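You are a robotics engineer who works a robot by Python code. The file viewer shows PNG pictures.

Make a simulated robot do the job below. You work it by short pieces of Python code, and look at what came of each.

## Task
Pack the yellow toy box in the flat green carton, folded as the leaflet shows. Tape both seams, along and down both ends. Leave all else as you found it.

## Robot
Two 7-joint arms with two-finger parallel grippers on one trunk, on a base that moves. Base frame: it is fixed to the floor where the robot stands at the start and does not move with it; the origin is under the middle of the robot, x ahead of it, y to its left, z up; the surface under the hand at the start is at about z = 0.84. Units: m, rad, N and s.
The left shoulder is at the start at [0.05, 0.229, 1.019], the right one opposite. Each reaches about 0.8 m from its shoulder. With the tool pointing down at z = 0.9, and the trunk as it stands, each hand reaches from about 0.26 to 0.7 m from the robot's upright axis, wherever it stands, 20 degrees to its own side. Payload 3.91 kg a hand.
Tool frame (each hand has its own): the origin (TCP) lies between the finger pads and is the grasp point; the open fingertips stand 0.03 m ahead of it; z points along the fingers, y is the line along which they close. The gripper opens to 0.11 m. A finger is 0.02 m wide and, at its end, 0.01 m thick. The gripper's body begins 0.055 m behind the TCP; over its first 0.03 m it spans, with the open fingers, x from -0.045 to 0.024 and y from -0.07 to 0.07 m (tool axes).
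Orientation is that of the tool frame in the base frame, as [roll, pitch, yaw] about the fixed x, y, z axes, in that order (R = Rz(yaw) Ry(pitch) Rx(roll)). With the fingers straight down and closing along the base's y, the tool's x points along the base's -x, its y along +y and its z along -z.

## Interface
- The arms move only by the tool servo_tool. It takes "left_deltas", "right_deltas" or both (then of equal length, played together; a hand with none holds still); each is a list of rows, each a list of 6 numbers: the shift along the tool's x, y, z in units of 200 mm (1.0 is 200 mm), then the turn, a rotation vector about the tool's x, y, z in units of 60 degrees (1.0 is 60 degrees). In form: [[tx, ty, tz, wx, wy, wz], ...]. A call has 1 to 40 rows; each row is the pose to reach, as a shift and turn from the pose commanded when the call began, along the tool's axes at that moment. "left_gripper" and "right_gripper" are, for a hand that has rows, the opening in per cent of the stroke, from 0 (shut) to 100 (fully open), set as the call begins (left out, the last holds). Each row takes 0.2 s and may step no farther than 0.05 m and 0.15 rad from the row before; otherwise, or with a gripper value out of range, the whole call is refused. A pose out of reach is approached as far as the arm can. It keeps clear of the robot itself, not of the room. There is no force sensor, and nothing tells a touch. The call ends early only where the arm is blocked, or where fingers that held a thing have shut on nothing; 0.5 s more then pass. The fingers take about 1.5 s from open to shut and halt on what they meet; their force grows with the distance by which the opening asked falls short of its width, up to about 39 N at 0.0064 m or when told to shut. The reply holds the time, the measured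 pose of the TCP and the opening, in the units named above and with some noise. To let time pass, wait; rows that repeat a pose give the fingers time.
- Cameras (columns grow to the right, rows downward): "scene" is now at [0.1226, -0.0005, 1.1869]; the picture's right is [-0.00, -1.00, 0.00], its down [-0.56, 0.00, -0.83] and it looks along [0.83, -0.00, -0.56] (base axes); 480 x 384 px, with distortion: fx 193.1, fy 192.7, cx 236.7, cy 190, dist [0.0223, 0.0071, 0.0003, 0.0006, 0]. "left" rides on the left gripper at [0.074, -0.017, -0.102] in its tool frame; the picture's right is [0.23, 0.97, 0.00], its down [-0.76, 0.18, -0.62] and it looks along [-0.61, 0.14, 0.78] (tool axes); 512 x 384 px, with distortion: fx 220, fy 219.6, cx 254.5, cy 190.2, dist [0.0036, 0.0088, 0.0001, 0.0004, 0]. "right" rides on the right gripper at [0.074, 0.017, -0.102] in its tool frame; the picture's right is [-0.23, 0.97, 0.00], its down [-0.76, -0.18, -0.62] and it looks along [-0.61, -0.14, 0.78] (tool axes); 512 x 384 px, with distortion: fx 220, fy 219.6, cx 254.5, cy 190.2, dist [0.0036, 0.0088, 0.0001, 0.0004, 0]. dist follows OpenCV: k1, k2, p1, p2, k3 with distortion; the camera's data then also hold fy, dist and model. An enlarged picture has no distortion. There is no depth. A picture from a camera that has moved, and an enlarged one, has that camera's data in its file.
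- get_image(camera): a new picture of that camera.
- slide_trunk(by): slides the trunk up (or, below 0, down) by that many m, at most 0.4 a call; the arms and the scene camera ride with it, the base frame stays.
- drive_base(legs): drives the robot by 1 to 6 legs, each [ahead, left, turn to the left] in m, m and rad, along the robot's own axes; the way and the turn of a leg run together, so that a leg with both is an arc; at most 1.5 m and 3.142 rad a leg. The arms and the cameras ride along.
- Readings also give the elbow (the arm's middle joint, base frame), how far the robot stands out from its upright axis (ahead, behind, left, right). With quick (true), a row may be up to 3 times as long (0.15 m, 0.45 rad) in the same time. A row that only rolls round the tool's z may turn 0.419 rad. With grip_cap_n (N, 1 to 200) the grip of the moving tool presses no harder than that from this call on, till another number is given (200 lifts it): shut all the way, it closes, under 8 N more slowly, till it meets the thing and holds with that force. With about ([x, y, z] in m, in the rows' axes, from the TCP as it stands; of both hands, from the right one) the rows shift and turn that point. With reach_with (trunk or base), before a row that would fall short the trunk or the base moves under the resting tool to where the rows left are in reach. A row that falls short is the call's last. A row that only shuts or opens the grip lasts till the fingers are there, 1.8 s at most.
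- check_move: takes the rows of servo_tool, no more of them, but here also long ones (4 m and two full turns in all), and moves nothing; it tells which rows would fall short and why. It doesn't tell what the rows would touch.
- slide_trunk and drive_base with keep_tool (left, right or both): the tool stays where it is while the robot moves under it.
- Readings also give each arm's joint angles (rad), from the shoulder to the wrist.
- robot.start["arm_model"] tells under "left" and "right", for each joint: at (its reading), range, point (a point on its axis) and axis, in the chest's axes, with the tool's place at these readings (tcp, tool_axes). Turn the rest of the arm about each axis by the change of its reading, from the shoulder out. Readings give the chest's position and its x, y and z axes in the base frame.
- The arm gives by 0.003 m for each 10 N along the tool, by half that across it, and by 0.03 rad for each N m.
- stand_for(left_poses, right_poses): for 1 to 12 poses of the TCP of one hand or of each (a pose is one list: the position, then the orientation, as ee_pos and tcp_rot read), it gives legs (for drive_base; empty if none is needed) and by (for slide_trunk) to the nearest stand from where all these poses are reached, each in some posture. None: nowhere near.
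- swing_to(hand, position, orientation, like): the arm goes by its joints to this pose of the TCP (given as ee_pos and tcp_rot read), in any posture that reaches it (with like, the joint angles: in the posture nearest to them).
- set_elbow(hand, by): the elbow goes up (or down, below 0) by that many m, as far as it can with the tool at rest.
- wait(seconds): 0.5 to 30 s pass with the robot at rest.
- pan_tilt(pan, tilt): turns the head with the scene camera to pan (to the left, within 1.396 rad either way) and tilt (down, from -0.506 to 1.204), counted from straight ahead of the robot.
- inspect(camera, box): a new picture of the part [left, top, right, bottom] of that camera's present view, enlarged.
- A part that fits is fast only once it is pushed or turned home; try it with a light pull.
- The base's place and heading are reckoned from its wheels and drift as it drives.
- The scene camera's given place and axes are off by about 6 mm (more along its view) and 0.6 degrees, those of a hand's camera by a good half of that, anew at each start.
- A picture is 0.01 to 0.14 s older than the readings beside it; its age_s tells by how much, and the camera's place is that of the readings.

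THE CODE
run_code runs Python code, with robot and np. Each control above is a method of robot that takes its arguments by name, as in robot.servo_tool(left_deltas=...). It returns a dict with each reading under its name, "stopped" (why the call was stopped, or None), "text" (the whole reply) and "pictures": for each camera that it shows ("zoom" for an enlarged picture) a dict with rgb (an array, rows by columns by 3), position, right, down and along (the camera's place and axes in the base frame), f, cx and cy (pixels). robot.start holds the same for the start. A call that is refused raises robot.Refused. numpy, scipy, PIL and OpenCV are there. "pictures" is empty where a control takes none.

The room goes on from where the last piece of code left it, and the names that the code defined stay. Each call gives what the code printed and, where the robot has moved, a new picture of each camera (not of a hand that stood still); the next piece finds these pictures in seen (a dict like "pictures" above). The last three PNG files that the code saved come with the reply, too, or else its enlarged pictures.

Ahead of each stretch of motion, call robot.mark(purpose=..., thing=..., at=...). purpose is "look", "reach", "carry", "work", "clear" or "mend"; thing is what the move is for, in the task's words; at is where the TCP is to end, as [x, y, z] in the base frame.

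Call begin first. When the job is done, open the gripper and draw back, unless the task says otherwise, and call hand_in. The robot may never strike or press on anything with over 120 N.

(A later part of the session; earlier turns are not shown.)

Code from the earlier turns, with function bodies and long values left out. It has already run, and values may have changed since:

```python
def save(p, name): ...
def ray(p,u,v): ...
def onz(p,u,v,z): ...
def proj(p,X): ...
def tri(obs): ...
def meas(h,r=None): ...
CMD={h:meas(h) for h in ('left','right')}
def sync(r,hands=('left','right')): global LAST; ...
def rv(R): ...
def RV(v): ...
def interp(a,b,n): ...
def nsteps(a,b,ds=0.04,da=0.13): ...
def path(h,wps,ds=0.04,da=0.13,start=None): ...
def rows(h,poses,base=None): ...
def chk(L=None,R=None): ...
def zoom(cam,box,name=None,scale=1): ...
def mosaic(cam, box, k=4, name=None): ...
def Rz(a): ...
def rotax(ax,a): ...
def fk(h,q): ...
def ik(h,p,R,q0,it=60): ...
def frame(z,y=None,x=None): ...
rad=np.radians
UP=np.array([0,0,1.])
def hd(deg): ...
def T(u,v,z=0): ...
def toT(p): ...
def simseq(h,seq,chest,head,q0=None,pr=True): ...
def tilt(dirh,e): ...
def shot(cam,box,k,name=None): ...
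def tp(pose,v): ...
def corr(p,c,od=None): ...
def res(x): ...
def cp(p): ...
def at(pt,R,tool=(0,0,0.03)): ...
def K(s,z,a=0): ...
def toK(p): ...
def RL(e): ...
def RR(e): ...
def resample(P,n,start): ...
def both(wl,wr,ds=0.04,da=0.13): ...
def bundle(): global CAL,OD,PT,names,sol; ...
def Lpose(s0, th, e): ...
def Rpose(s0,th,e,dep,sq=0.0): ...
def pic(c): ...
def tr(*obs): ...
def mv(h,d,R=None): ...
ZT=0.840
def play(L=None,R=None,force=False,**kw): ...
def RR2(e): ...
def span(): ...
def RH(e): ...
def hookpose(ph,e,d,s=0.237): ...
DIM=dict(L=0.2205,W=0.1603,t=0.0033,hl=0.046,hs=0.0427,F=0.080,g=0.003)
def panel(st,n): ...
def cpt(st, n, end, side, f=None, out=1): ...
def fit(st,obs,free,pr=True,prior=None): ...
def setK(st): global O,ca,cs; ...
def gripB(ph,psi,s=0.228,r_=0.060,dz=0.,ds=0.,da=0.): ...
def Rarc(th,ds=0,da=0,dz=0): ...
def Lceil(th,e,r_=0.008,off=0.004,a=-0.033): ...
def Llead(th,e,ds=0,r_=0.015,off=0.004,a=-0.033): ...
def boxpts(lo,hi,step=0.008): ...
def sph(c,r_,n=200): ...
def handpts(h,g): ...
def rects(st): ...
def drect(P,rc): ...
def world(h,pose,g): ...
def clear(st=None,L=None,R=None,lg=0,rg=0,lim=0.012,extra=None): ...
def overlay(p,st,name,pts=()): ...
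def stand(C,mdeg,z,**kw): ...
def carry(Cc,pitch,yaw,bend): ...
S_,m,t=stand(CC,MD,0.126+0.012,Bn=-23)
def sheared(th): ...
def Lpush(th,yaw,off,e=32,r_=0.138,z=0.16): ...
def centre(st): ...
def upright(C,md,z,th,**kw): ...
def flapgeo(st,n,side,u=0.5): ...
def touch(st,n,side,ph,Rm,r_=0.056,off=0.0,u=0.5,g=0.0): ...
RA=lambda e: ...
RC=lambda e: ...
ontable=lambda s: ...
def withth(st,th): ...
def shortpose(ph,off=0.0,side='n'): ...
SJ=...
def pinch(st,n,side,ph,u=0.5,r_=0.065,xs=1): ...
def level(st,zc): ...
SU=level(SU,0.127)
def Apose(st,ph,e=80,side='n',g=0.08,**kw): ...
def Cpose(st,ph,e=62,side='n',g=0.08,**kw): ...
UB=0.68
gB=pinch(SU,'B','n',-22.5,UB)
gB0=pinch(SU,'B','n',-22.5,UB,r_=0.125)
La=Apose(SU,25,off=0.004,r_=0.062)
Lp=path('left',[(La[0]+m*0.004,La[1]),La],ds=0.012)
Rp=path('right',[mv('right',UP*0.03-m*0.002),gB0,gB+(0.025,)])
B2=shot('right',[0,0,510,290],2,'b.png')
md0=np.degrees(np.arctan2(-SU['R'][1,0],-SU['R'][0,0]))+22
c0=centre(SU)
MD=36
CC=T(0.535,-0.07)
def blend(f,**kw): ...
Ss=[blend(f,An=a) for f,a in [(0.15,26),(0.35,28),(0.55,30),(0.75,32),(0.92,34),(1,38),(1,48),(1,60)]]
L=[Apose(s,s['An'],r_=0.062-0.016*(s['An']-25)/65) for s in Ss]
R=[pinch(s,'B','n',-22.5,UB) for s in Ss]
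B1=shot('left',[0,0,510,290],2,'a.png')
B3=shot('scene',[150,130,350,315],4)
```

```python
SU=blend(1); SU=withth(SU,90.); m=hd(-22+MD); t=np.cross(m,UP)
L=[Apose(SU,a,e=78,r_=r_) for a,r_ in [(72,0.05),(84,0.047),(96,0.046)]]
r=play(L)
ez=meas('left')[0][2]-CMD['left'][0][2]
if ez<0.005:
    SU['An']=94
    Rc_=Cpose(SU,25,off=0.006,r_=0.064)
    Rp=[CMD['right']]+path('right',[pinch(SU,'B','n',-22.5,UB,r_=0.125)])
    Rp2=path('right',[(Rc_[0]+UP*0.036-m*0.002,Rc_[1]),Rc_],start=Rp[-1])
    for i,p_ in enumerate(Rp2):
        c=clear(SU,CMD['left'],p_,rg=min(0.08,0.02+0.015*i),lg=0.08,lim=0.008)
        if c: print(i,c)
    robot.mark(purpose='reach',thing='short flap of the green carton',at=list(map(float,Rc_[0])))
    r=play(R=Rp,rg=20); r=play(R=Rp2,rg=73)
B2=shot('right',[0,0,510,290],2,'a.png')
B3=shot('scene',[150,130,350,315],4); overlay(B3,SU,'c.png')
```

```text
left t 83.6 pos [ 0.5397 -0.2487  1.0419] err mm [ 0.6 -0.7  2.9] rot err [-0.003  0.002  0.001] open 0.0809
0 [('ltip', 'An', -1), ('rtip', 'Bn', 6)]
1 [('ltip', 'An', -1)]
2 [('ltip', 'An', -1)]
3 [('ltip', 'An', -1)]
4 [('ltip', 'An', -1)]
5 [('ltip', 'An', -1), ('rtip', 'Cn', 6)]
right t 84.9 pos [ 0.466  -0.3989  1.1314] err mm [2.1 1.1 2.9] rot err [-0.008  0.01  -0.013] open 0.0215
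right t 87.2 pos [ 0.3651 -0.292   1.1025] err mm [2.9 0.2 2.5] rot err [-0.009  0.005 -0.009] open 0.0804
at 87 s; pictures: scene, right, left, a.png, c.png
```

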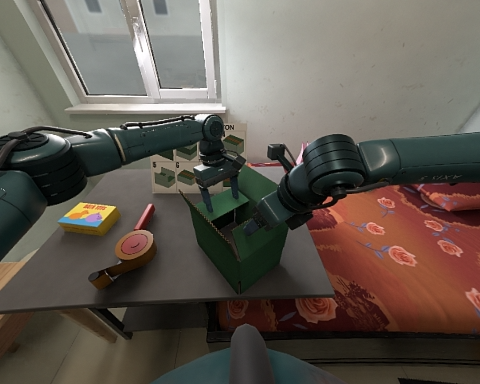

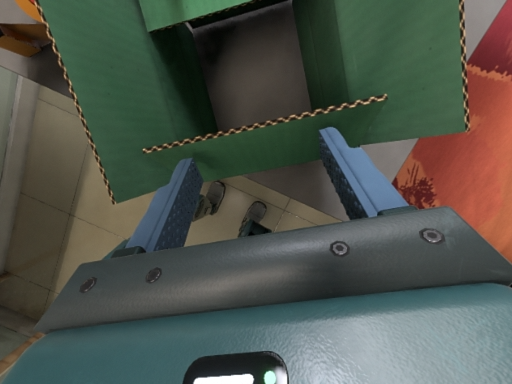

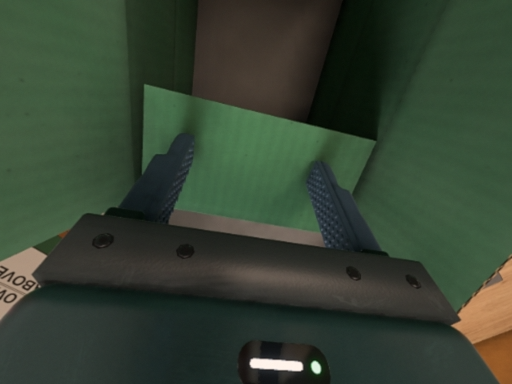

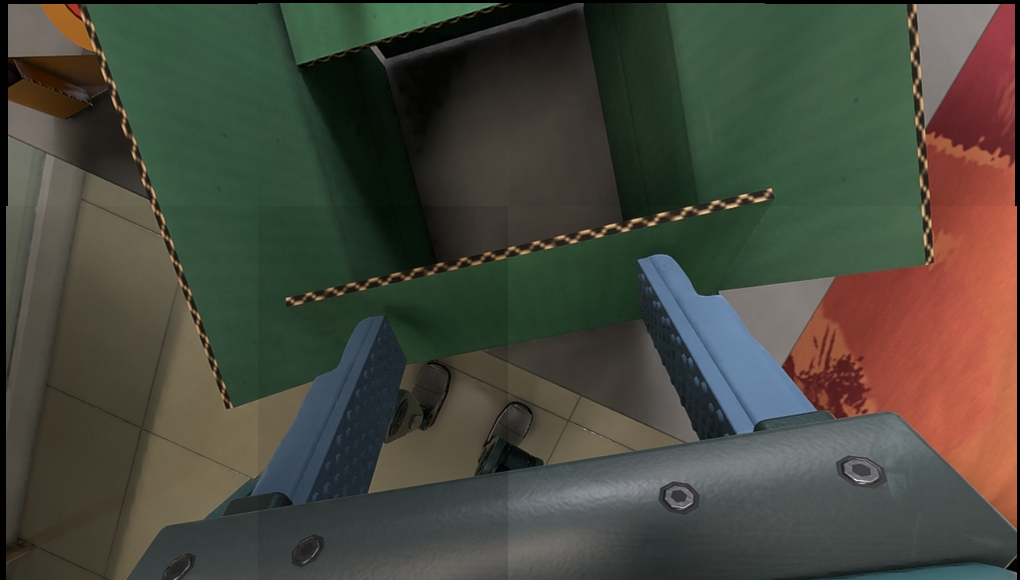

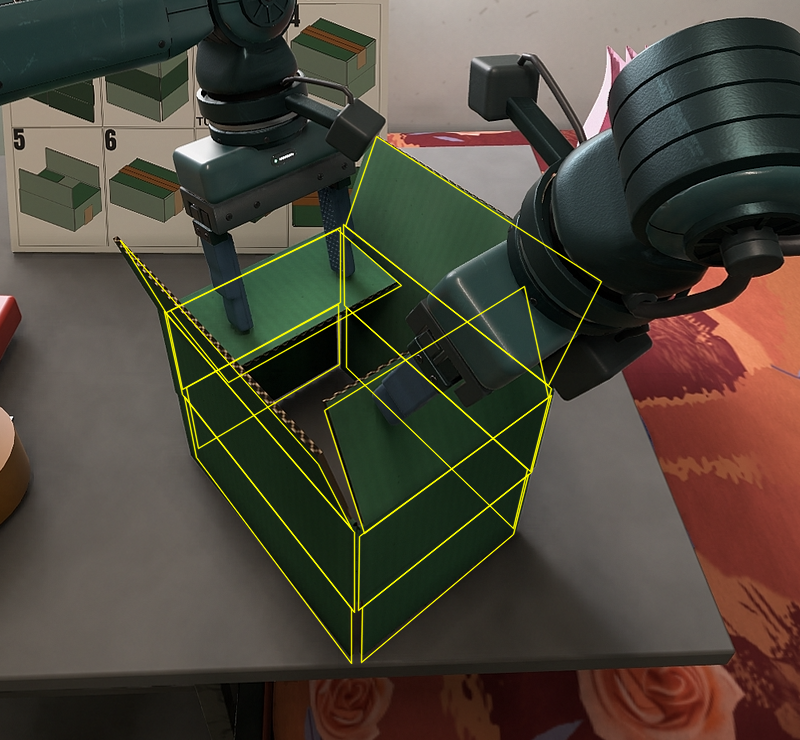

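```python
def ezs(): return [round((meas(h)[0][2]-CMD[h][0][2])*1000,1) for h in ('left','right')]
for a in (96,110,124):
    print(clear(dict(SU,An=a,Cn=a),Apose(SU,a,e=72,r_=0.047),Cpose(SU,a,e=63,r_=0.047),lg=0.08,rg=0.08))
R=[Cpose(SU,a,r_=r_) for a,r_ in [(28,0.062),(38,0.059),(50,0.056),(62,0.053),(74,0.05),(86,0.048),(97,0.047),(108,0.047)]]
L=[Apose(SU,96,e=78-i*0.8,r_=0.046) for i in range(1,8)]+[Apose(SU,108,e=72,r_=0.047)]
robot.mark(purpose='work',thing='short flaps of the green carton',at=list(map(float,R[-1][0])))
r=play(L,R)
if max(ezs())<6:
    r=play([Apose(SU,a,e=72,r_=0.048) for a in (117,125)],[Cpose(SU,a,e=64,r_=0.048) for a in (117,125)])
B3=shot('scene',[150,130,350,315],4); overlay(B3,dict(SU,An=122,Cn=122),'c.png')
```

```text
[('ltip', 'An', 0), ('rtip', 'Cn', 0)]
[('ltip', 'An', 0), ('rtip', 'Cn', 0)]
[('ltip', 'An', 0), ('rtip', 'Cn', 0), ('rshank', 'Cn', 11)]
left t 89.2 pos [ 0.5415 -0.2487  1.0328] err mm [ 0.2 -1.2  1.9] rot err [-0.002 -0.005 -0.005] open 0.0805
right t 89.2 pos [ 0.399  -0.2841  1.0339] err mm [4.9 0.1 3.8] rot err [-0.002  0.006 -0.008] open 0.0805
left t 90.2 pos [ 0.5432 -0.247   1.0194] err mm [-0.2 -0.   0.8] rot err [-0.003  0.006 -0.005] open 0.0805
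right t 90.2 pos [ 0.3978 -0.2848  1.0215] err mm [ 4.9 -0.3  3.8] rot err [-0.     0.004 -0.009] open 0.0804
at 90 s; pictures: scene, right, left, c.png
```

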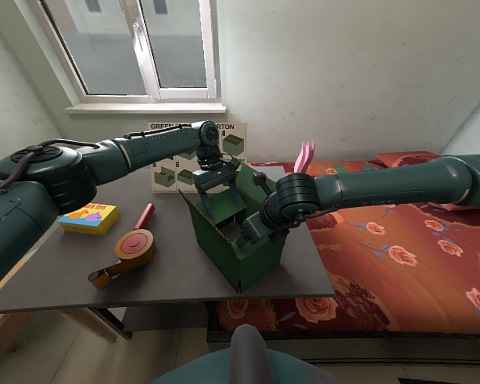

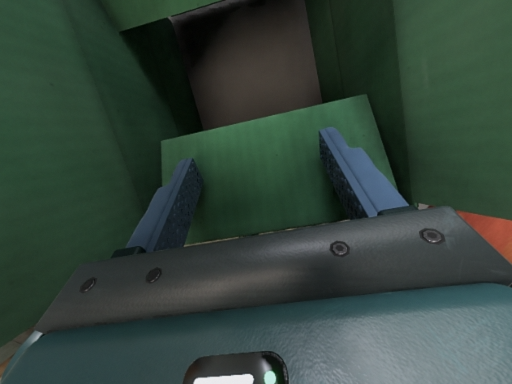

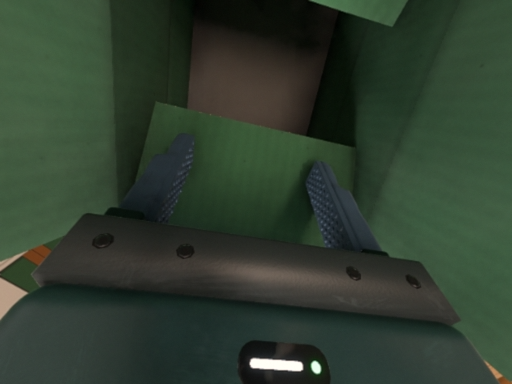

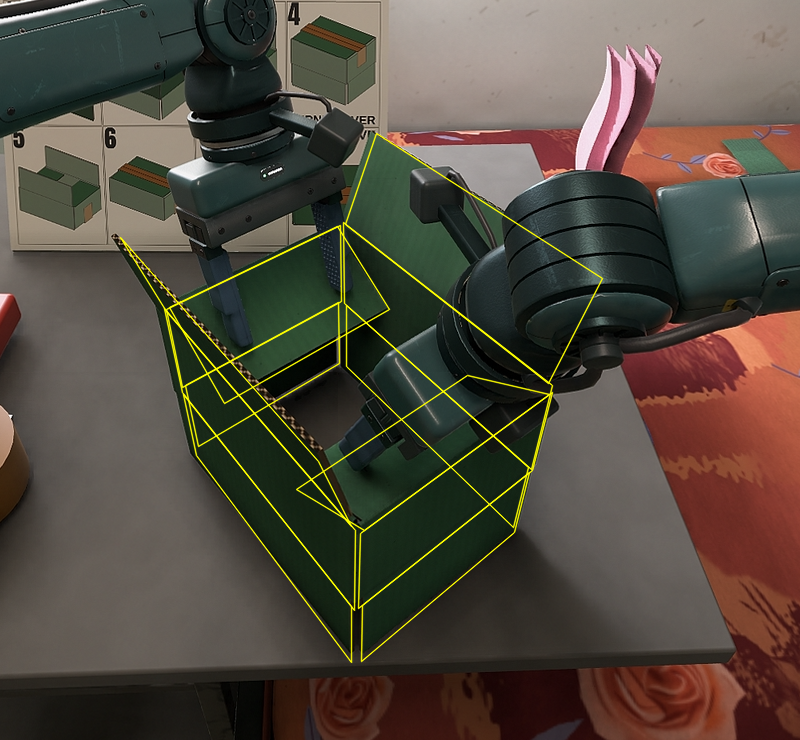

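```python
def Bpose(st,ph,e=52,side='n',g=0.08,u=0.365,**kw):
    nr=flapgeo(st,'B',side)[1]; return touch(st,'B',side,ph,frame(tilt(-nr,e),x=UP),g=g,u=u,**kw)
def Dpose(st,ph,e=48,side='n',g=0.08,**kw):
    nr=flapgeo(st,'D',side)[1]; return touch(st,'D',side,ph,frame(tilt(-nr,e),x=-UP),g=g,**kw)
def sh(p,d): return (p[0]+np.array(d,float),p[1])
SU.update(An=78,Cn=78)
Ld_=Dpose(SU,-14.5,e=52,off=0.012,r_=0.056); Rb_=Bpose(SU,-22.5,e=56,off=0.012,r_=0.058)
def mid(a,b,f): return (a[0]+(b[0]-a[0])*f,a[1]@RV(rv(a[1].T@b[1])*f))
def atz(p,z): return (p[0]*[1,1,0]+UP*(ZT+z),p[1])
l1=mv('left',UP*0.06); l2=atz(mid(l1,Ld_,0.2),0.305); l3=atz(mid(l1,Ld_,0.92),0.305)
r1=mv('right',UP*0.06); r2=atz(mid(r1,Rb_,0.15),0.305); r3=atz(mid(r1,Rb_,0.92),0.305)
L,R=both([l1,l2,l3,Ld_+(0.03,)],[r1,r2,r3,Rb_],da=0.148)
for i,(a,b) in enumerate(zip(L,R)):
    c=clear(SU,a,b,rg=0.08,lg=0.08,lim=0.008)
    if c: print(i,c)
robot.mark(purpose='reach',thing='long flaps of the green carton',at=list(map(float,Rb_[0])))
r=play(L,R)
B1=shot('left',[0,0,510,290],2,'a.png')
B2=shot('right',[0,0,510,290],2,'b.png')
B3=shot('scene',[150,130,350,315],4,'c.png')
```

```text
0 [('ltip', 'An', -2), ('rtip', 'Cn', -2)]
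15 [('ltip', 'Dn', 2), ('rtip', 'Bn', -1)]
CHECK: right hand would fall short: row 17 (row 17: the arm is stretched; short by 0.005 m and 0.0 rad; no clear posture reaches the last pose from here; it does with the base 0.1 m ahead and 0.0 to the left; it does with the tool turned by [0.105, -0.419, -0.297] rad about the base axes; with reach_with the robot looks for a place from which the rows are in reach)
Traceback (most recent call last):
  File "code56", line 18, in <module>
    r=play(L,R)
  File "code22", line 13, in play
    if not force: raise RuntimeError('not in reach; nothing moved')
                  ^^^^^^^^^^^^^^^^^^^^^^^^^^^^^^^^^^^^^^^^^^^^^^^^^
RuntimeError: not in reach; nothing moved
at 90 s; pictures: scene
```

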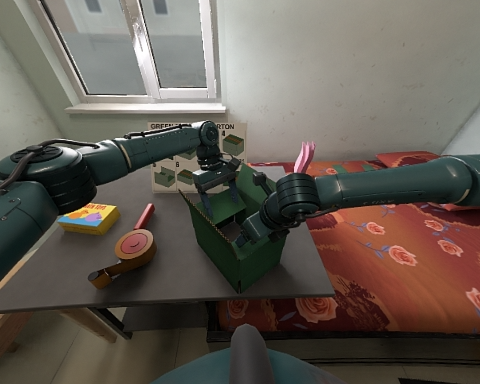

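```python
Rb_=Bpose(SU,-22.5,e=62,off=0.009,r_=0.058,u=0.39)
l3=sh(atz(mid(l1,Ld_,0.95),0.30),-t*0.012); r2=atz(mid(r1,Rb_,0.15),0.305); r3=sh(atz(mid(r1,Rb_,0.95),0.295),t*0.012)
L,R=both([l1,l2,l3,Ld_+(0.03,)],[r1,r2,r3,Rb_],da=0.148)
for i,(a,b) in enumerate(zip(L,R)):
    c=clear(SU,a,b,rg=0.08,lg=0.08,lim=0.008)
    if c: print(i,c)
robot.mark(purpose='reach',thing='long flaps of the green carton',at=list(map(float,Rb_[0])))
r=play(L,R)
B1=shot('left',[0,0,510,290],2,'a.png')
B2=shot('right',[0,0,510,290],2,'b.png')
B3=shot('scene',[150,130,350,315],4,'c.png')
```

```text
0 [('ltip', 'An', -2), ('rtip', 'Cn', -2)]
15 [('rtip', 'Bn', 1)]
left t 94.5 pos [ 0.4397 -0.1334  1.0856] err mm [ 2.8 -0.1  0.5] rot err [-0.002  0.002 -0.005] open 0.0805
right t 94.5 pos [ 0.5283 -0.3939  1.0871] err mm [ 2.6 -1.5  1.9] rot err [-0.002  0.014 -0.014] open 0.0804
at 95 s; pictures: scene, right, left, a.png, b.png, c.png
```

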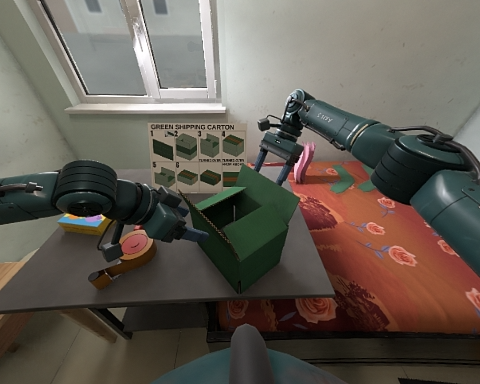

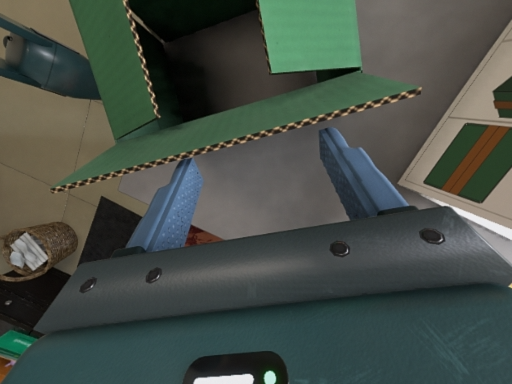

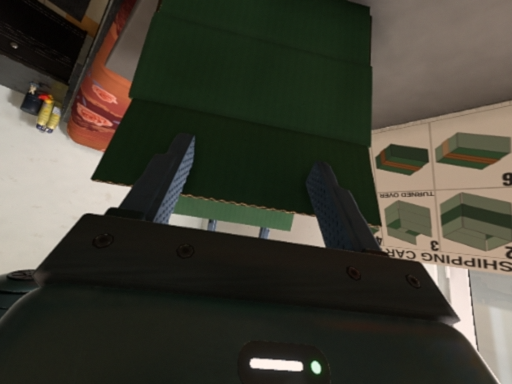

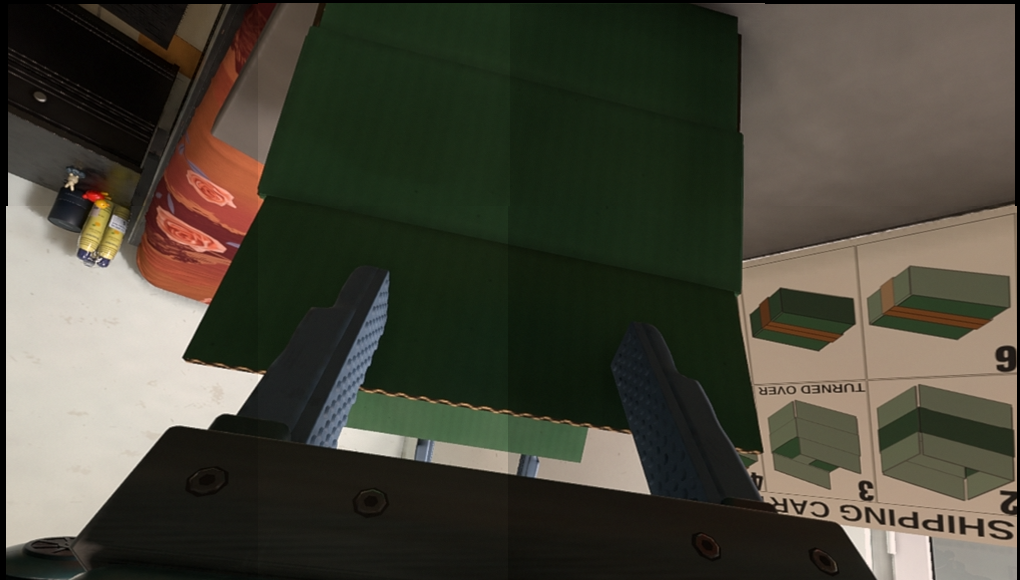

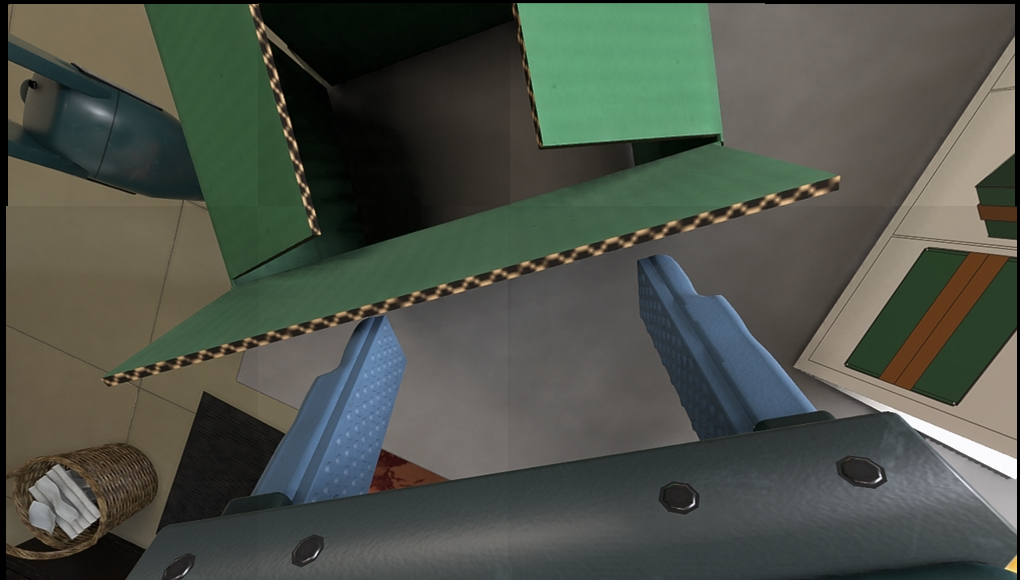

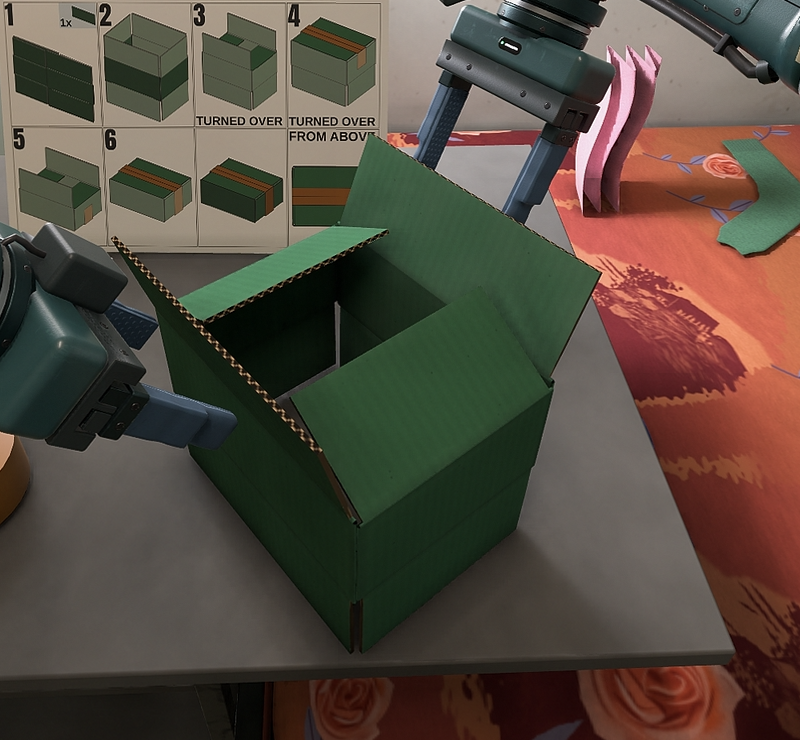

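```python
ZC=0.127
SF=fit(dict(SU,An=60,Cn=60),[(B1,183,357,('D',0,'n',1)),(B1,257,195,('D',0,'n')),(B1,742,293,('D',1,'n')),(B1,311,26,('D',0,'f')),(B2,105,383,('B',1,'n',1,.5)),(B2,840,182,('B',0,'n',1,.5)),(B2,540,148,('A',1,'n',1)),(B2,317,234,('C',0,'n',1,.5)),(B3,113,238,('D',1,'n',1,.5)),(B3,319,452,('D',0,'n',1,.5)),(B3,292,396,('C',1,'n',1)),(B3,389,229,('A',1,'n',1)),(B3,370,134,('B',0,'n',1,.5)),(B3,601,272,('B',1,'n',1,.5)),(B3,350,653,('D',0,'f',1)),(B3,517,528,('C',0,'f',1))],['th','Bn','An','Cn','Dn'],prior=ontable)
print(toT(centre(SF))); overlay(B3,SF,'a.png')
```

```text
res [2.2 1.6 3.  2.  1.6 0.6 0.4 0.1 0.5 0.3 1.2 3.  0.4 0.5 1.1 0.7]
{'th': np.float64(87.4272), 'Bn': np.float64(-23.2104), 'An': np.float64(62.9779), 'Cn': np.float64(59.3838), 'Dn': np.float64(-13.7018)} p [ 0.561  -0.1581  0.9663] rpy [ -89.3982   -0.1784 -164.1774]
[ 0.5388 -0.0685  0.1274]
at 95 s; pictures: a.png
```

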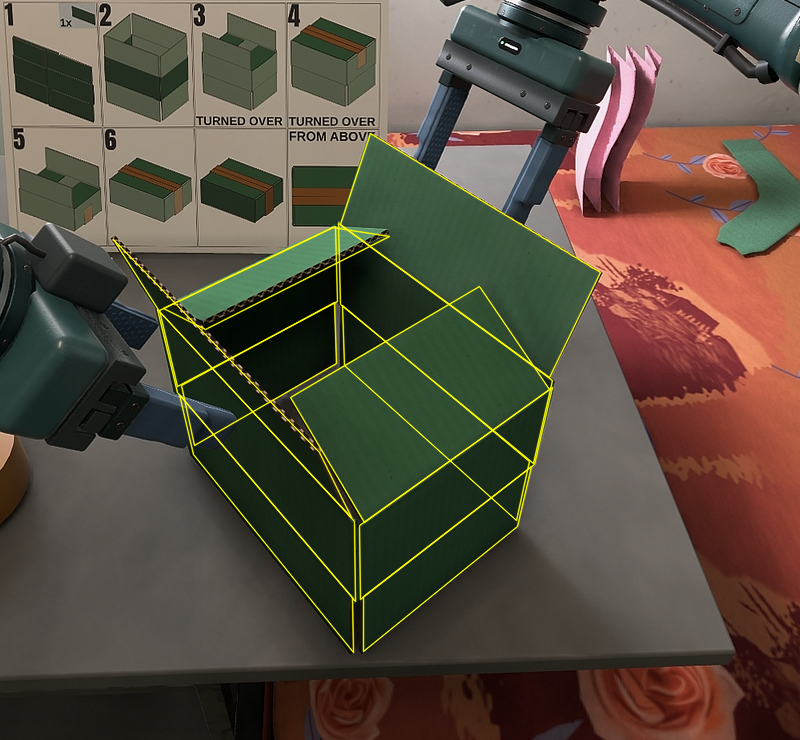

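```python
SU=withth(level(SF,0.127),89.); CC=centre(SU)*[1,1,0]+UP*ZT; m=-SU['R'][:,0]; t=np.cross(m,UP)
def M(mm,tt,z): return CC+m*mm+t*tt+UP*z
def toM(p): d=p-CC; return np.array([d@m,d@t,d[2]])
Rp_=frame(tilt(-t,74),x=UP)
hold=at(M(0,0.028,0.168),Rp_)
R=path('right',[sh(atz(CMD['right'],0.292),t*0.008),at(M(0,0.075,0.272),Rp_),at(M(0,0.028,0.225),Rp_),hold+(0.02,)])
for i,b in enumerate(R):
    c=clear(SU,CMD['left'],b,rg=0.10,lg=0.08,lim=0.008)
    if c: print(i,c)
L=[Dpose(SU,a,e=e,r_=r_) for a,e,r_ in [(-12,52,0.056),(0,52,0.056),(13,51,0.056),(27,50,0.055),(41,49,0.054),(55,47,0.053),(68,46,0.052),(80,45,0.051),(88,45,0.05)]]
print(clear(dict(SU,An=92,Cn=92,Dn=88),L[-1],hold,rg=0.1,lg=0.08))
robot.mark(purpose='work',thing='short flaps of the green carton',at=list(map(float,hold[0])))
r=play(R=R,rg=91)
B3=shot('scene',[150,130,350,315],4); overlay(B3,dict(SU,An=92,Cn=92),'b.png')
if max(ezs())<7:
    robot.mark(purpose='work',thing='long flap of the green carton',at=list(map(float,L[-1][0])))
    r=play(L[:4])
B2=shot('right',[0,0,510,290],2,'a.png')
B3=shot('scene',[150,130,350,315],4); overlay(B3,dict(SU,An=92,Cn=92,Dn=27),'c.png')
```

```text
0 [('rtip', 'Bn', 1)]
6 [('rtip', 'An', 1), ('rtip', 'Cn', -1)]
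7 [('rtip', 'An', -1), ('rtip', 'Cn', -2), ('rshank', 'An', 3), ('rshank', 'Cn', -1)]
8 [('rtip', 'An', 2), ('rtip', 'Cn', 6), ('rshank', 'An', -1), ('rshank', 'Cn', -2)]
[('ltip', 'An', 7), ('ltip', 'Cn', 7), ('ltip', 'Dn', 0), ('rtip', 'An', -2), ('rtip', 'Cn', -2)]
right t 96.9 pos [ 0.486  -0.3017  1.0393] err mm [ 2.2 -1.4  2.5] rot err [-0.009  0.011 -0.011] open 0.1003
left t 98.2 pos [ 0.456  -0.1857  1.0888] err mm [2.8 1.6 1.3] rot err [ 0.003  0.002 -0.002] open 0.0805
at 98 s; pictures: scene, right, left, b.png, a.png, c.png
```

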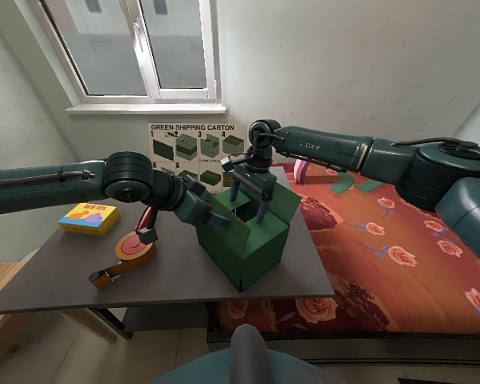

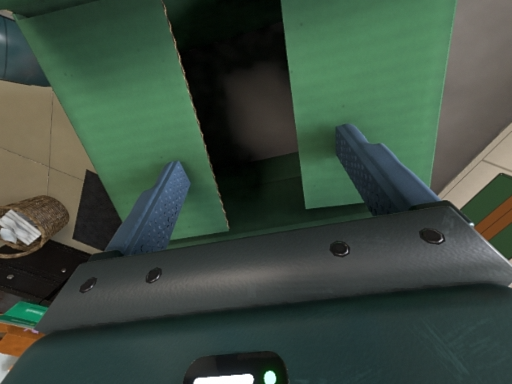

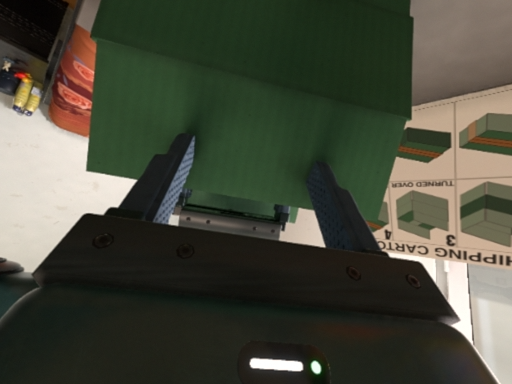

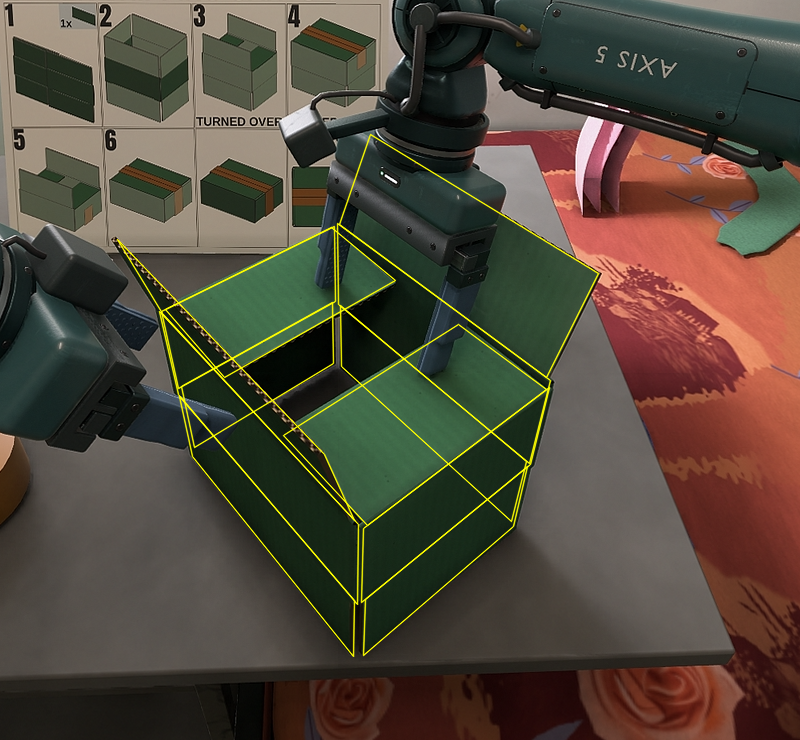

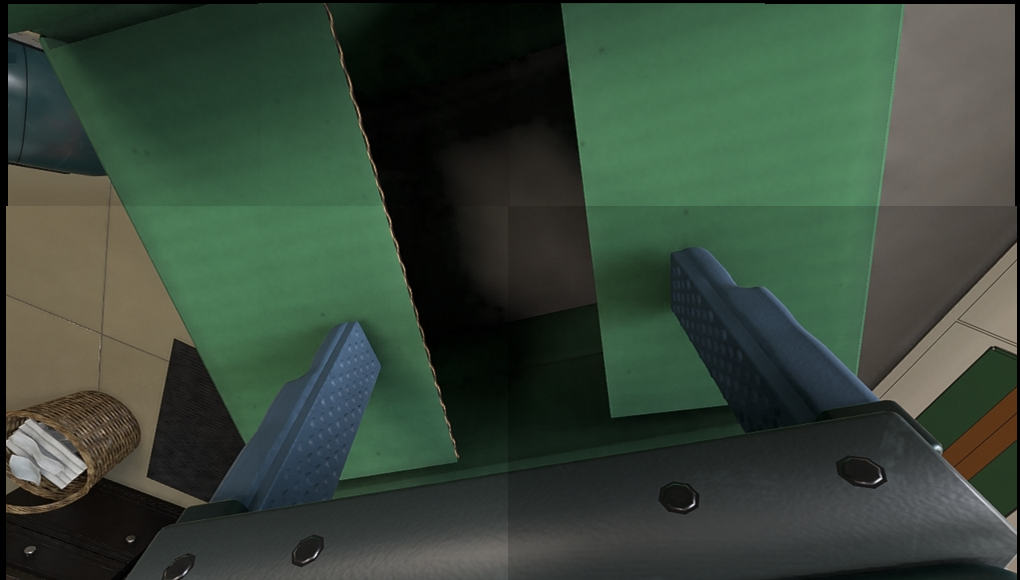

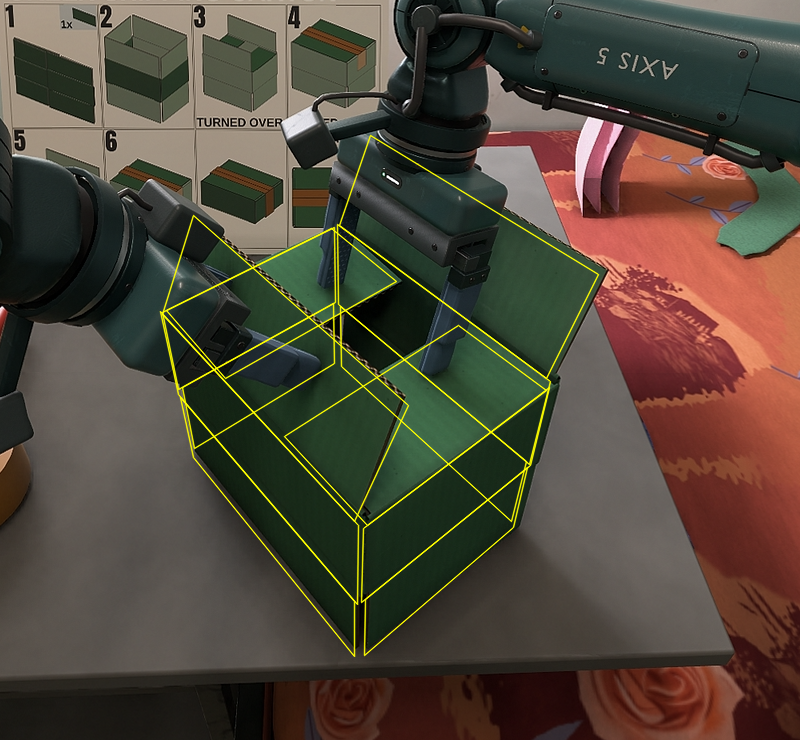

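```python
L=[sh(p_,t*0.002) for p_ in L[4:]]+[sh(Dpose(SU,90,e=45,r_=0.05,off=-0.002),t*0.002)]
r=play(L)
SU2=dict(SU,An=90,Cn=90,Dn=90); SU2['p']=SU['p']+t*0.004
Rb_=Bpose(SU2,-23,e=63,off=0.007,r_=0.058,u=0.39)
R=path('right',[at(M(0.005,0.04,0.225),Rp_),at(M(0.015,0.08,0.268),Rp_),sh(atz(Rb_,0.29),t*0.012),Rb_])
robot.mark(purpose='reach',thing='long flap of the green carton',at=list(map(float,Rb_[0])))
r=play(R=R[:2]); r=play(R=R[2:],rg=73)
B1=shot('left',[0,0,510,290],2,'a.png')
B2=shot('right',[0,0,510,290],2,'b.png')
B3=shot('scene',[150,130,350,315],4,'c.png')
```

```text
left t 99.7 pos [ 0.4646 -0.218   1.0448] err mm [ 3.2 -1.7  3.8] rot err [-0.017 -0.005 -0.003] open 0.0805
right t 100.8 pos [ 0.4961 -0.3107  1.094 ] err mm [ 4.3 -0.3  0.2] rot err [-0.005  0.011 -0.013] open 0.1004
CHECK: right hand would fall short: row 4 (row 4: the arm is stretched; short by 0.005 m and 0.017 rad; another posture of the arm reaches the last pose; with reach_with the robot looks for a place from which the rows are in reach)
Traceback (most recent call last):
  File "code60", line 8, in <module>
    r=play(R=R[:2]); r=play(R=R[2:],rg=73)
                       ~~~~^^^^^^^^^^^^^^^
  File "code22", line 13, in play
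    if not force: raise RuntimeError('not in reach; nothing moved')
                  ^^^^^^^^^^^^^^^^^^^^^^^^^^^^^^^^^^^^^^^^^^^^^^^^^
RuntimeError: not in reach; nothing moved
at 101 s; pictures: scene, right, left
```

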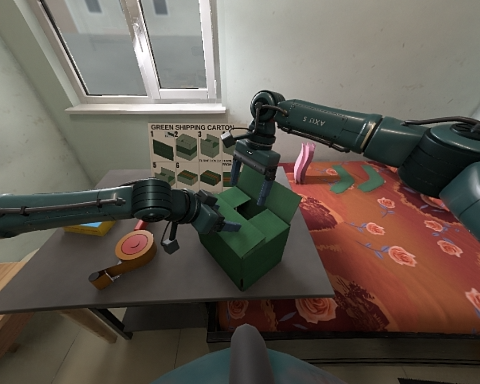

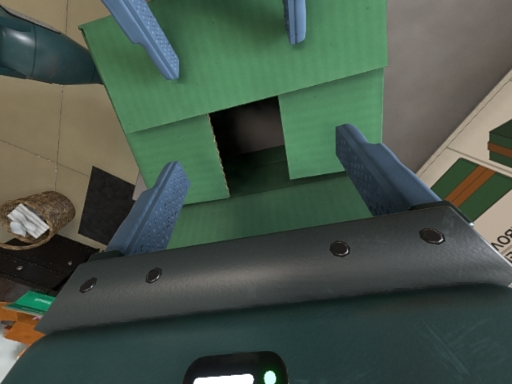

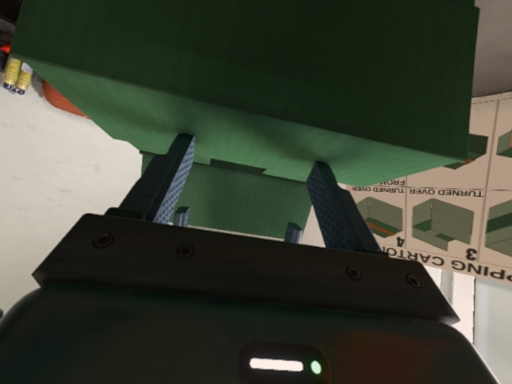

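```python
B1=shot('left',[0,0,510,290],2,'a.png')
B2=shot('right',[0,0,510,290],2,'b.png')
B3=shot('scene',[150,130,350,315],4,'c.png')
```

```text
at 101 s; pictures: a.png, b.png, c.png
```

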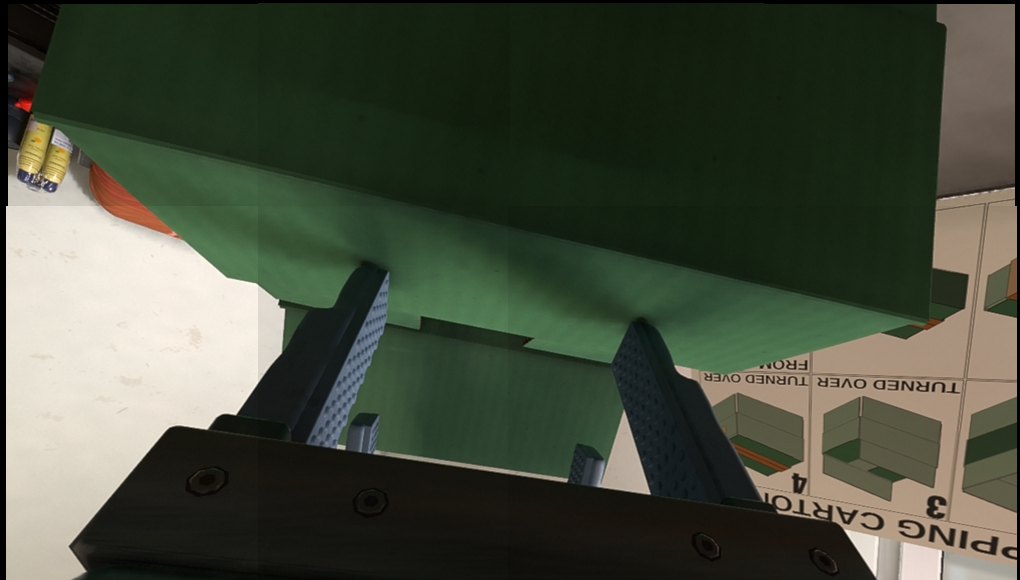

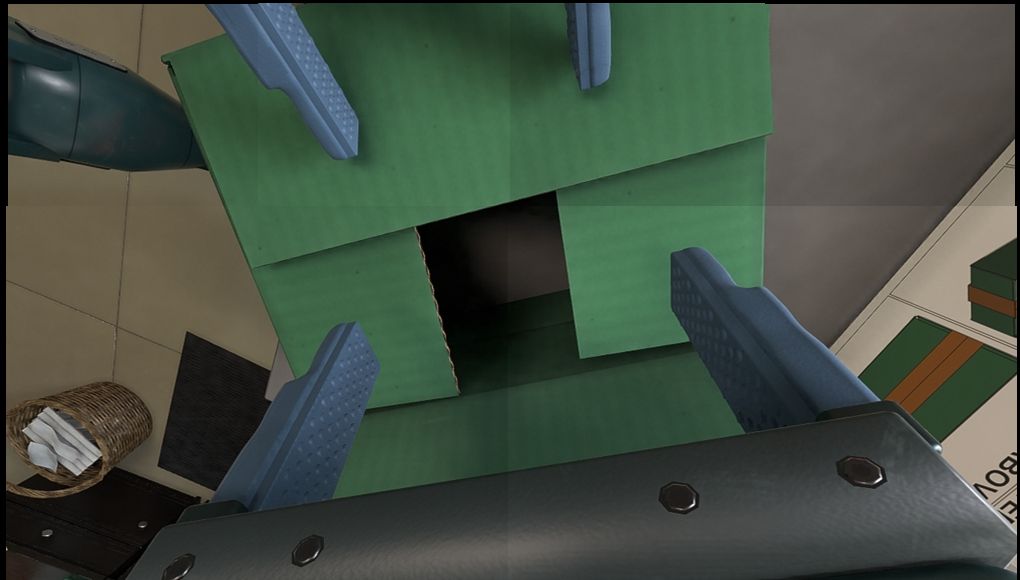

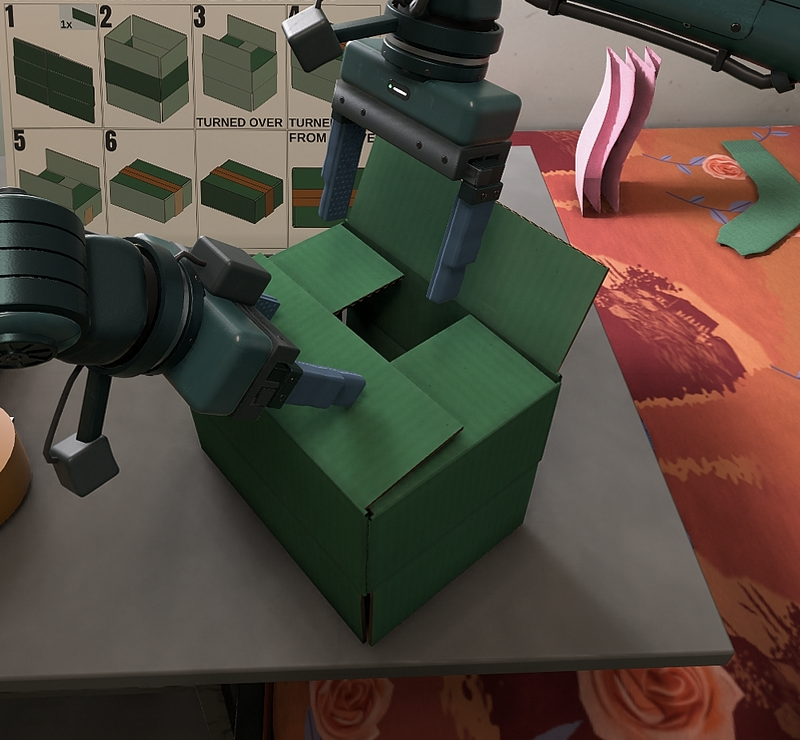

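```python
SF=fit(dict(SU2,Dn=86),[(B1,33,116,('D',0,'n')),(B1,930,318,('D',1,'n')),(B2,252,268,('D',0,'n',1)),(B2,773,133,('D',1,'n',1)),(B2,457,396,('C',0,'n',1)),(B2,580,358,('A',1,'n',1)),(B2,161,58,('D',0,'n')),(B3,463,428,('D',0,'n',1)),(B3,608,268,('B',1,'n',1,.5)),(B3,404,274,('A',1,'n',1)),(B3,470,314,('C',0,'n',1)),(B3,363,645,('D',0,'f',1)),(B3,524,523,('C',0,'f',1)),(B3,202,450,('D',1,'f',1))],['th','Bn','An','Cn','Dn'],prior=ontable)
print(toM(centre(SF)))
def setM(st,zc):
    global SU,CC,m,t
    SU=level(st,zc); CC=centre(SU)*[1,1,0]+UP*ZT; m=-SU['R'][:,0]; t=np.cross(m,UP)
setM(SF,0.127)
Rb_=Bpose(SU,-23,e=66,off=0.008,r_=0.06,u=0.41)
R=path('right',[at(M(0.015,0.08,0.266),Rp_),at(M(0.02,0.132,0.262),frame(tilt(-t,71),x=UP)),Rb_+(0.02,)])
R2=[Bpose(SU,a,e=e,r_=r_,u=0.41) for a,e,r_ in [(-20,65,0.06),(-8,62,0.06),(6,59,0.06),(21,56,0.06),(36,54,0.06),(51,52,0.061),(65,51,0.062),(78,50,0.063),(88,50,0.063)]]
for i,b in enumerate(R): print(i,clear(SU,None,b,rg=0.08,lim=0.006))
print(clear(dict(SU,Bn=88),CMD['left'],R2[-1],rg=0.08,lg=0.08))
r=play(R=R,rg=73)
robot.mark(purpose='work',thing='long flap of the green carton',at=list(map(float,R2[-1][0])))
r=play([mv('left',-UP*0.002)],R2)
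B2=shot('right',[0,0,510,290],2,'b.png')
B3=shot('scene',[150,130,350,315],4); overlay(B3,dict(SU,Bn=88),'c.png')
```

```text
res [1.  2.6 1.2 1.  0.8 0.3 8.2 2.3 0.4 0.6 0.8 1.3 1.4 1.6]
{'th': np.float64(87.2501), 'Bn': np.float64(-23.9619), 'An': np.float64(89.2748), 'Cn': np.float64(89.7435), 'Dn': np.float64(84.3522)} p [ 0.5636 -0.1668  0.9638] rpy [ -89.2015   -0.3627 -164.1034]
[-0.      0.0091  0.1257]
0 []
1 []
2 []
3 []
4 []
5 [('rtip', 'Bn', 4)]
6 []
[('ltip', 'An', 0), ('ltip', 'Cn', 1), ('ltip', 'Dn', -1), ('lshank', 'Dn', 11), ('rtip', 'An', 5), ('rtip', 'Bn', 0), ('rtip', 'Cn', 5)]
right t 102.7 pos [ 0.5292 -0.4015  1.0873] err mm [ 1.1 -1.6 -0.6] rot err [-0.005  0.011 -0.009] open 0.0802
left t 104.8 pos [ 0.4649 -0.216   1.0414] err mm [3.5 0.3 2.4] rot err [-0.004 -0.001  0.002] open 0.0805
right t 104.8 pos [ 0.504  -0.3092  1.0506] err mm [ 2.5 -2.7  4.6] rot err [ 0.001  0.007 -0.014] open 0.0801
at 105 s; pictures: scene, right, left, b.png, c.png
```

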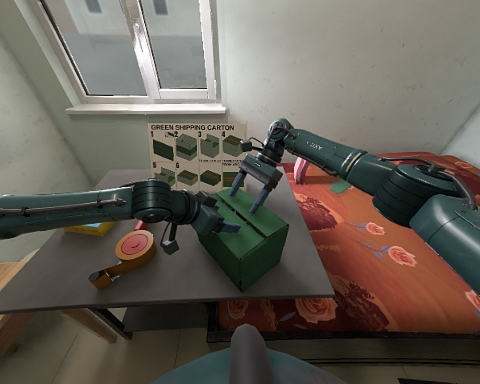

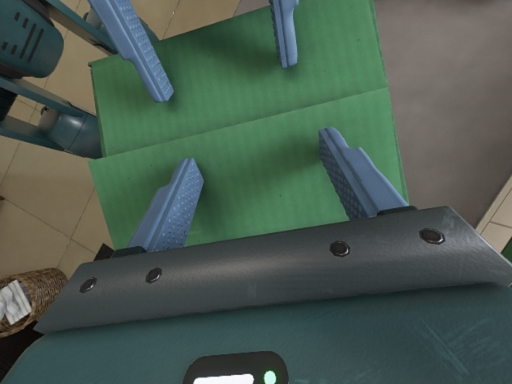

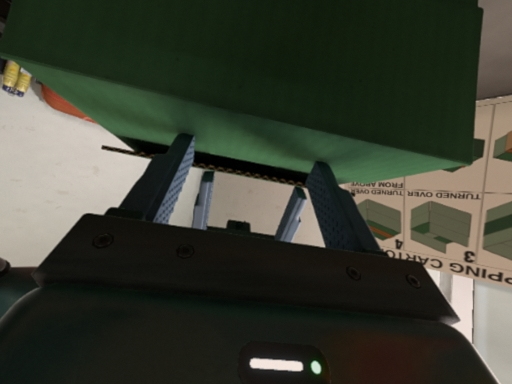

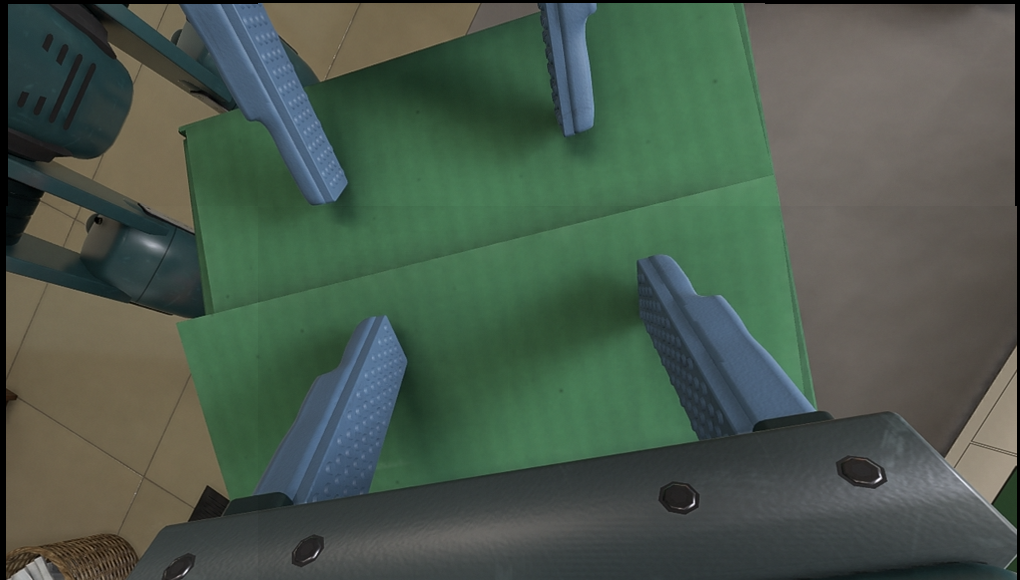

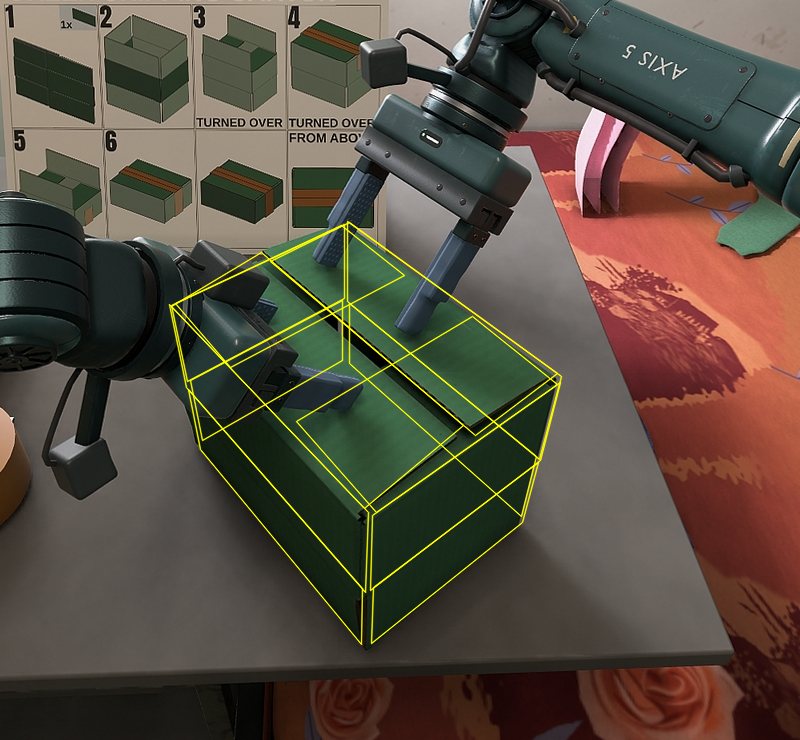

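```python
FP=(-0.01,0.044,0.03); FM=(-0.01,-0.044,0.03)
c_=toM(tp(CMD['right'],FP)); print(c_,toM(tp(meas('right'),FP)),toM(tp(meas('left'),(0.01,0.044,0.03))),toM(tp(meas('left'),(0.01,-0.044,0.03))))
def Rhold(yaw,lift,e=50):
    return Rz(rad(-yaw))@RV(-t*rad(lift))@frame(tilt(-t,e),x=UP)
print((Rhold(0,4)@(np.array(FM)-FP))[2])
R=[at(M(c_[0]+0.001,c_[1],0.171),Rhold(0,0),FP),at(M(c_[0]+0.004,c_[1],0.169),Rhold(0,0),FP)]+[at(M(c_[0]+0.004,c_[1],z),Rhold(y,l),FP) for y,l,z in [(4,5,0.170),(11,7,0.170),(18,7,0.170),(25,7,0.170),(31,5,0.170),(32,0,0.1675)]]
L=[mv('left',-m*0.002),mv('left',-m*0.005)]
print(clear(dict(SU,Bn=90,Dn=90),L[-1],R[-1],rg=0.08,lg=0.08)); print(toM(tp(R[-1],FM)))
robot.mark(purpose='work',thing='long flaps of the green carton',at=list(map(float,R[-1][0])))
r=play(L,R)
print(toM(tp(meas('right'),FP)),toM(tp(meas('right'),FM)))
B2=shot('right',[0,0,510,290],2,'b.png')
B3=shot('scene',[150,130,350,315],4,'c.png')
```

```text
[0.0594 0.0263 0.1766] [0.061  0.0302 0.1809] [ 0.0489 -0.0448  0.1731] [-0.0391 -0.0448  0.1732]
0.006138569689483026
[('ltip', 'An', -2), ('ltip', 'Cn', -1), ('ltip', 'Dn', -1), ('lshank', 'Dn', 12), ('rtip', 'An', -1), ('rtip', 'Bn', -1), ('rtip', 'Cn', 11), ('rtip', 'Dn', -1), ('rshank', 'Bn', 10), ('rshank', 'Dn', 10)]
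[-0.0113 -0.0203  0.1675]
left t 106.8 pos [ 0.4602 -0.2165  1.0422] err mm [3.6 1.1 3.2] rot err [-0.008 -0.002  0.001] open 0.0807
right t 106.8 pos [ 0.5031 -0.2808  1.0425] err mm [4.1 0.3 5.6] rot err [ 0.002 -0.002 -0.005] open 0.0806
[0.0674 0.0273 0.1732] [-0.007  -0.0197  0.1731]
at 107 s; pictures: scene, right, left, b.png, c.png
```

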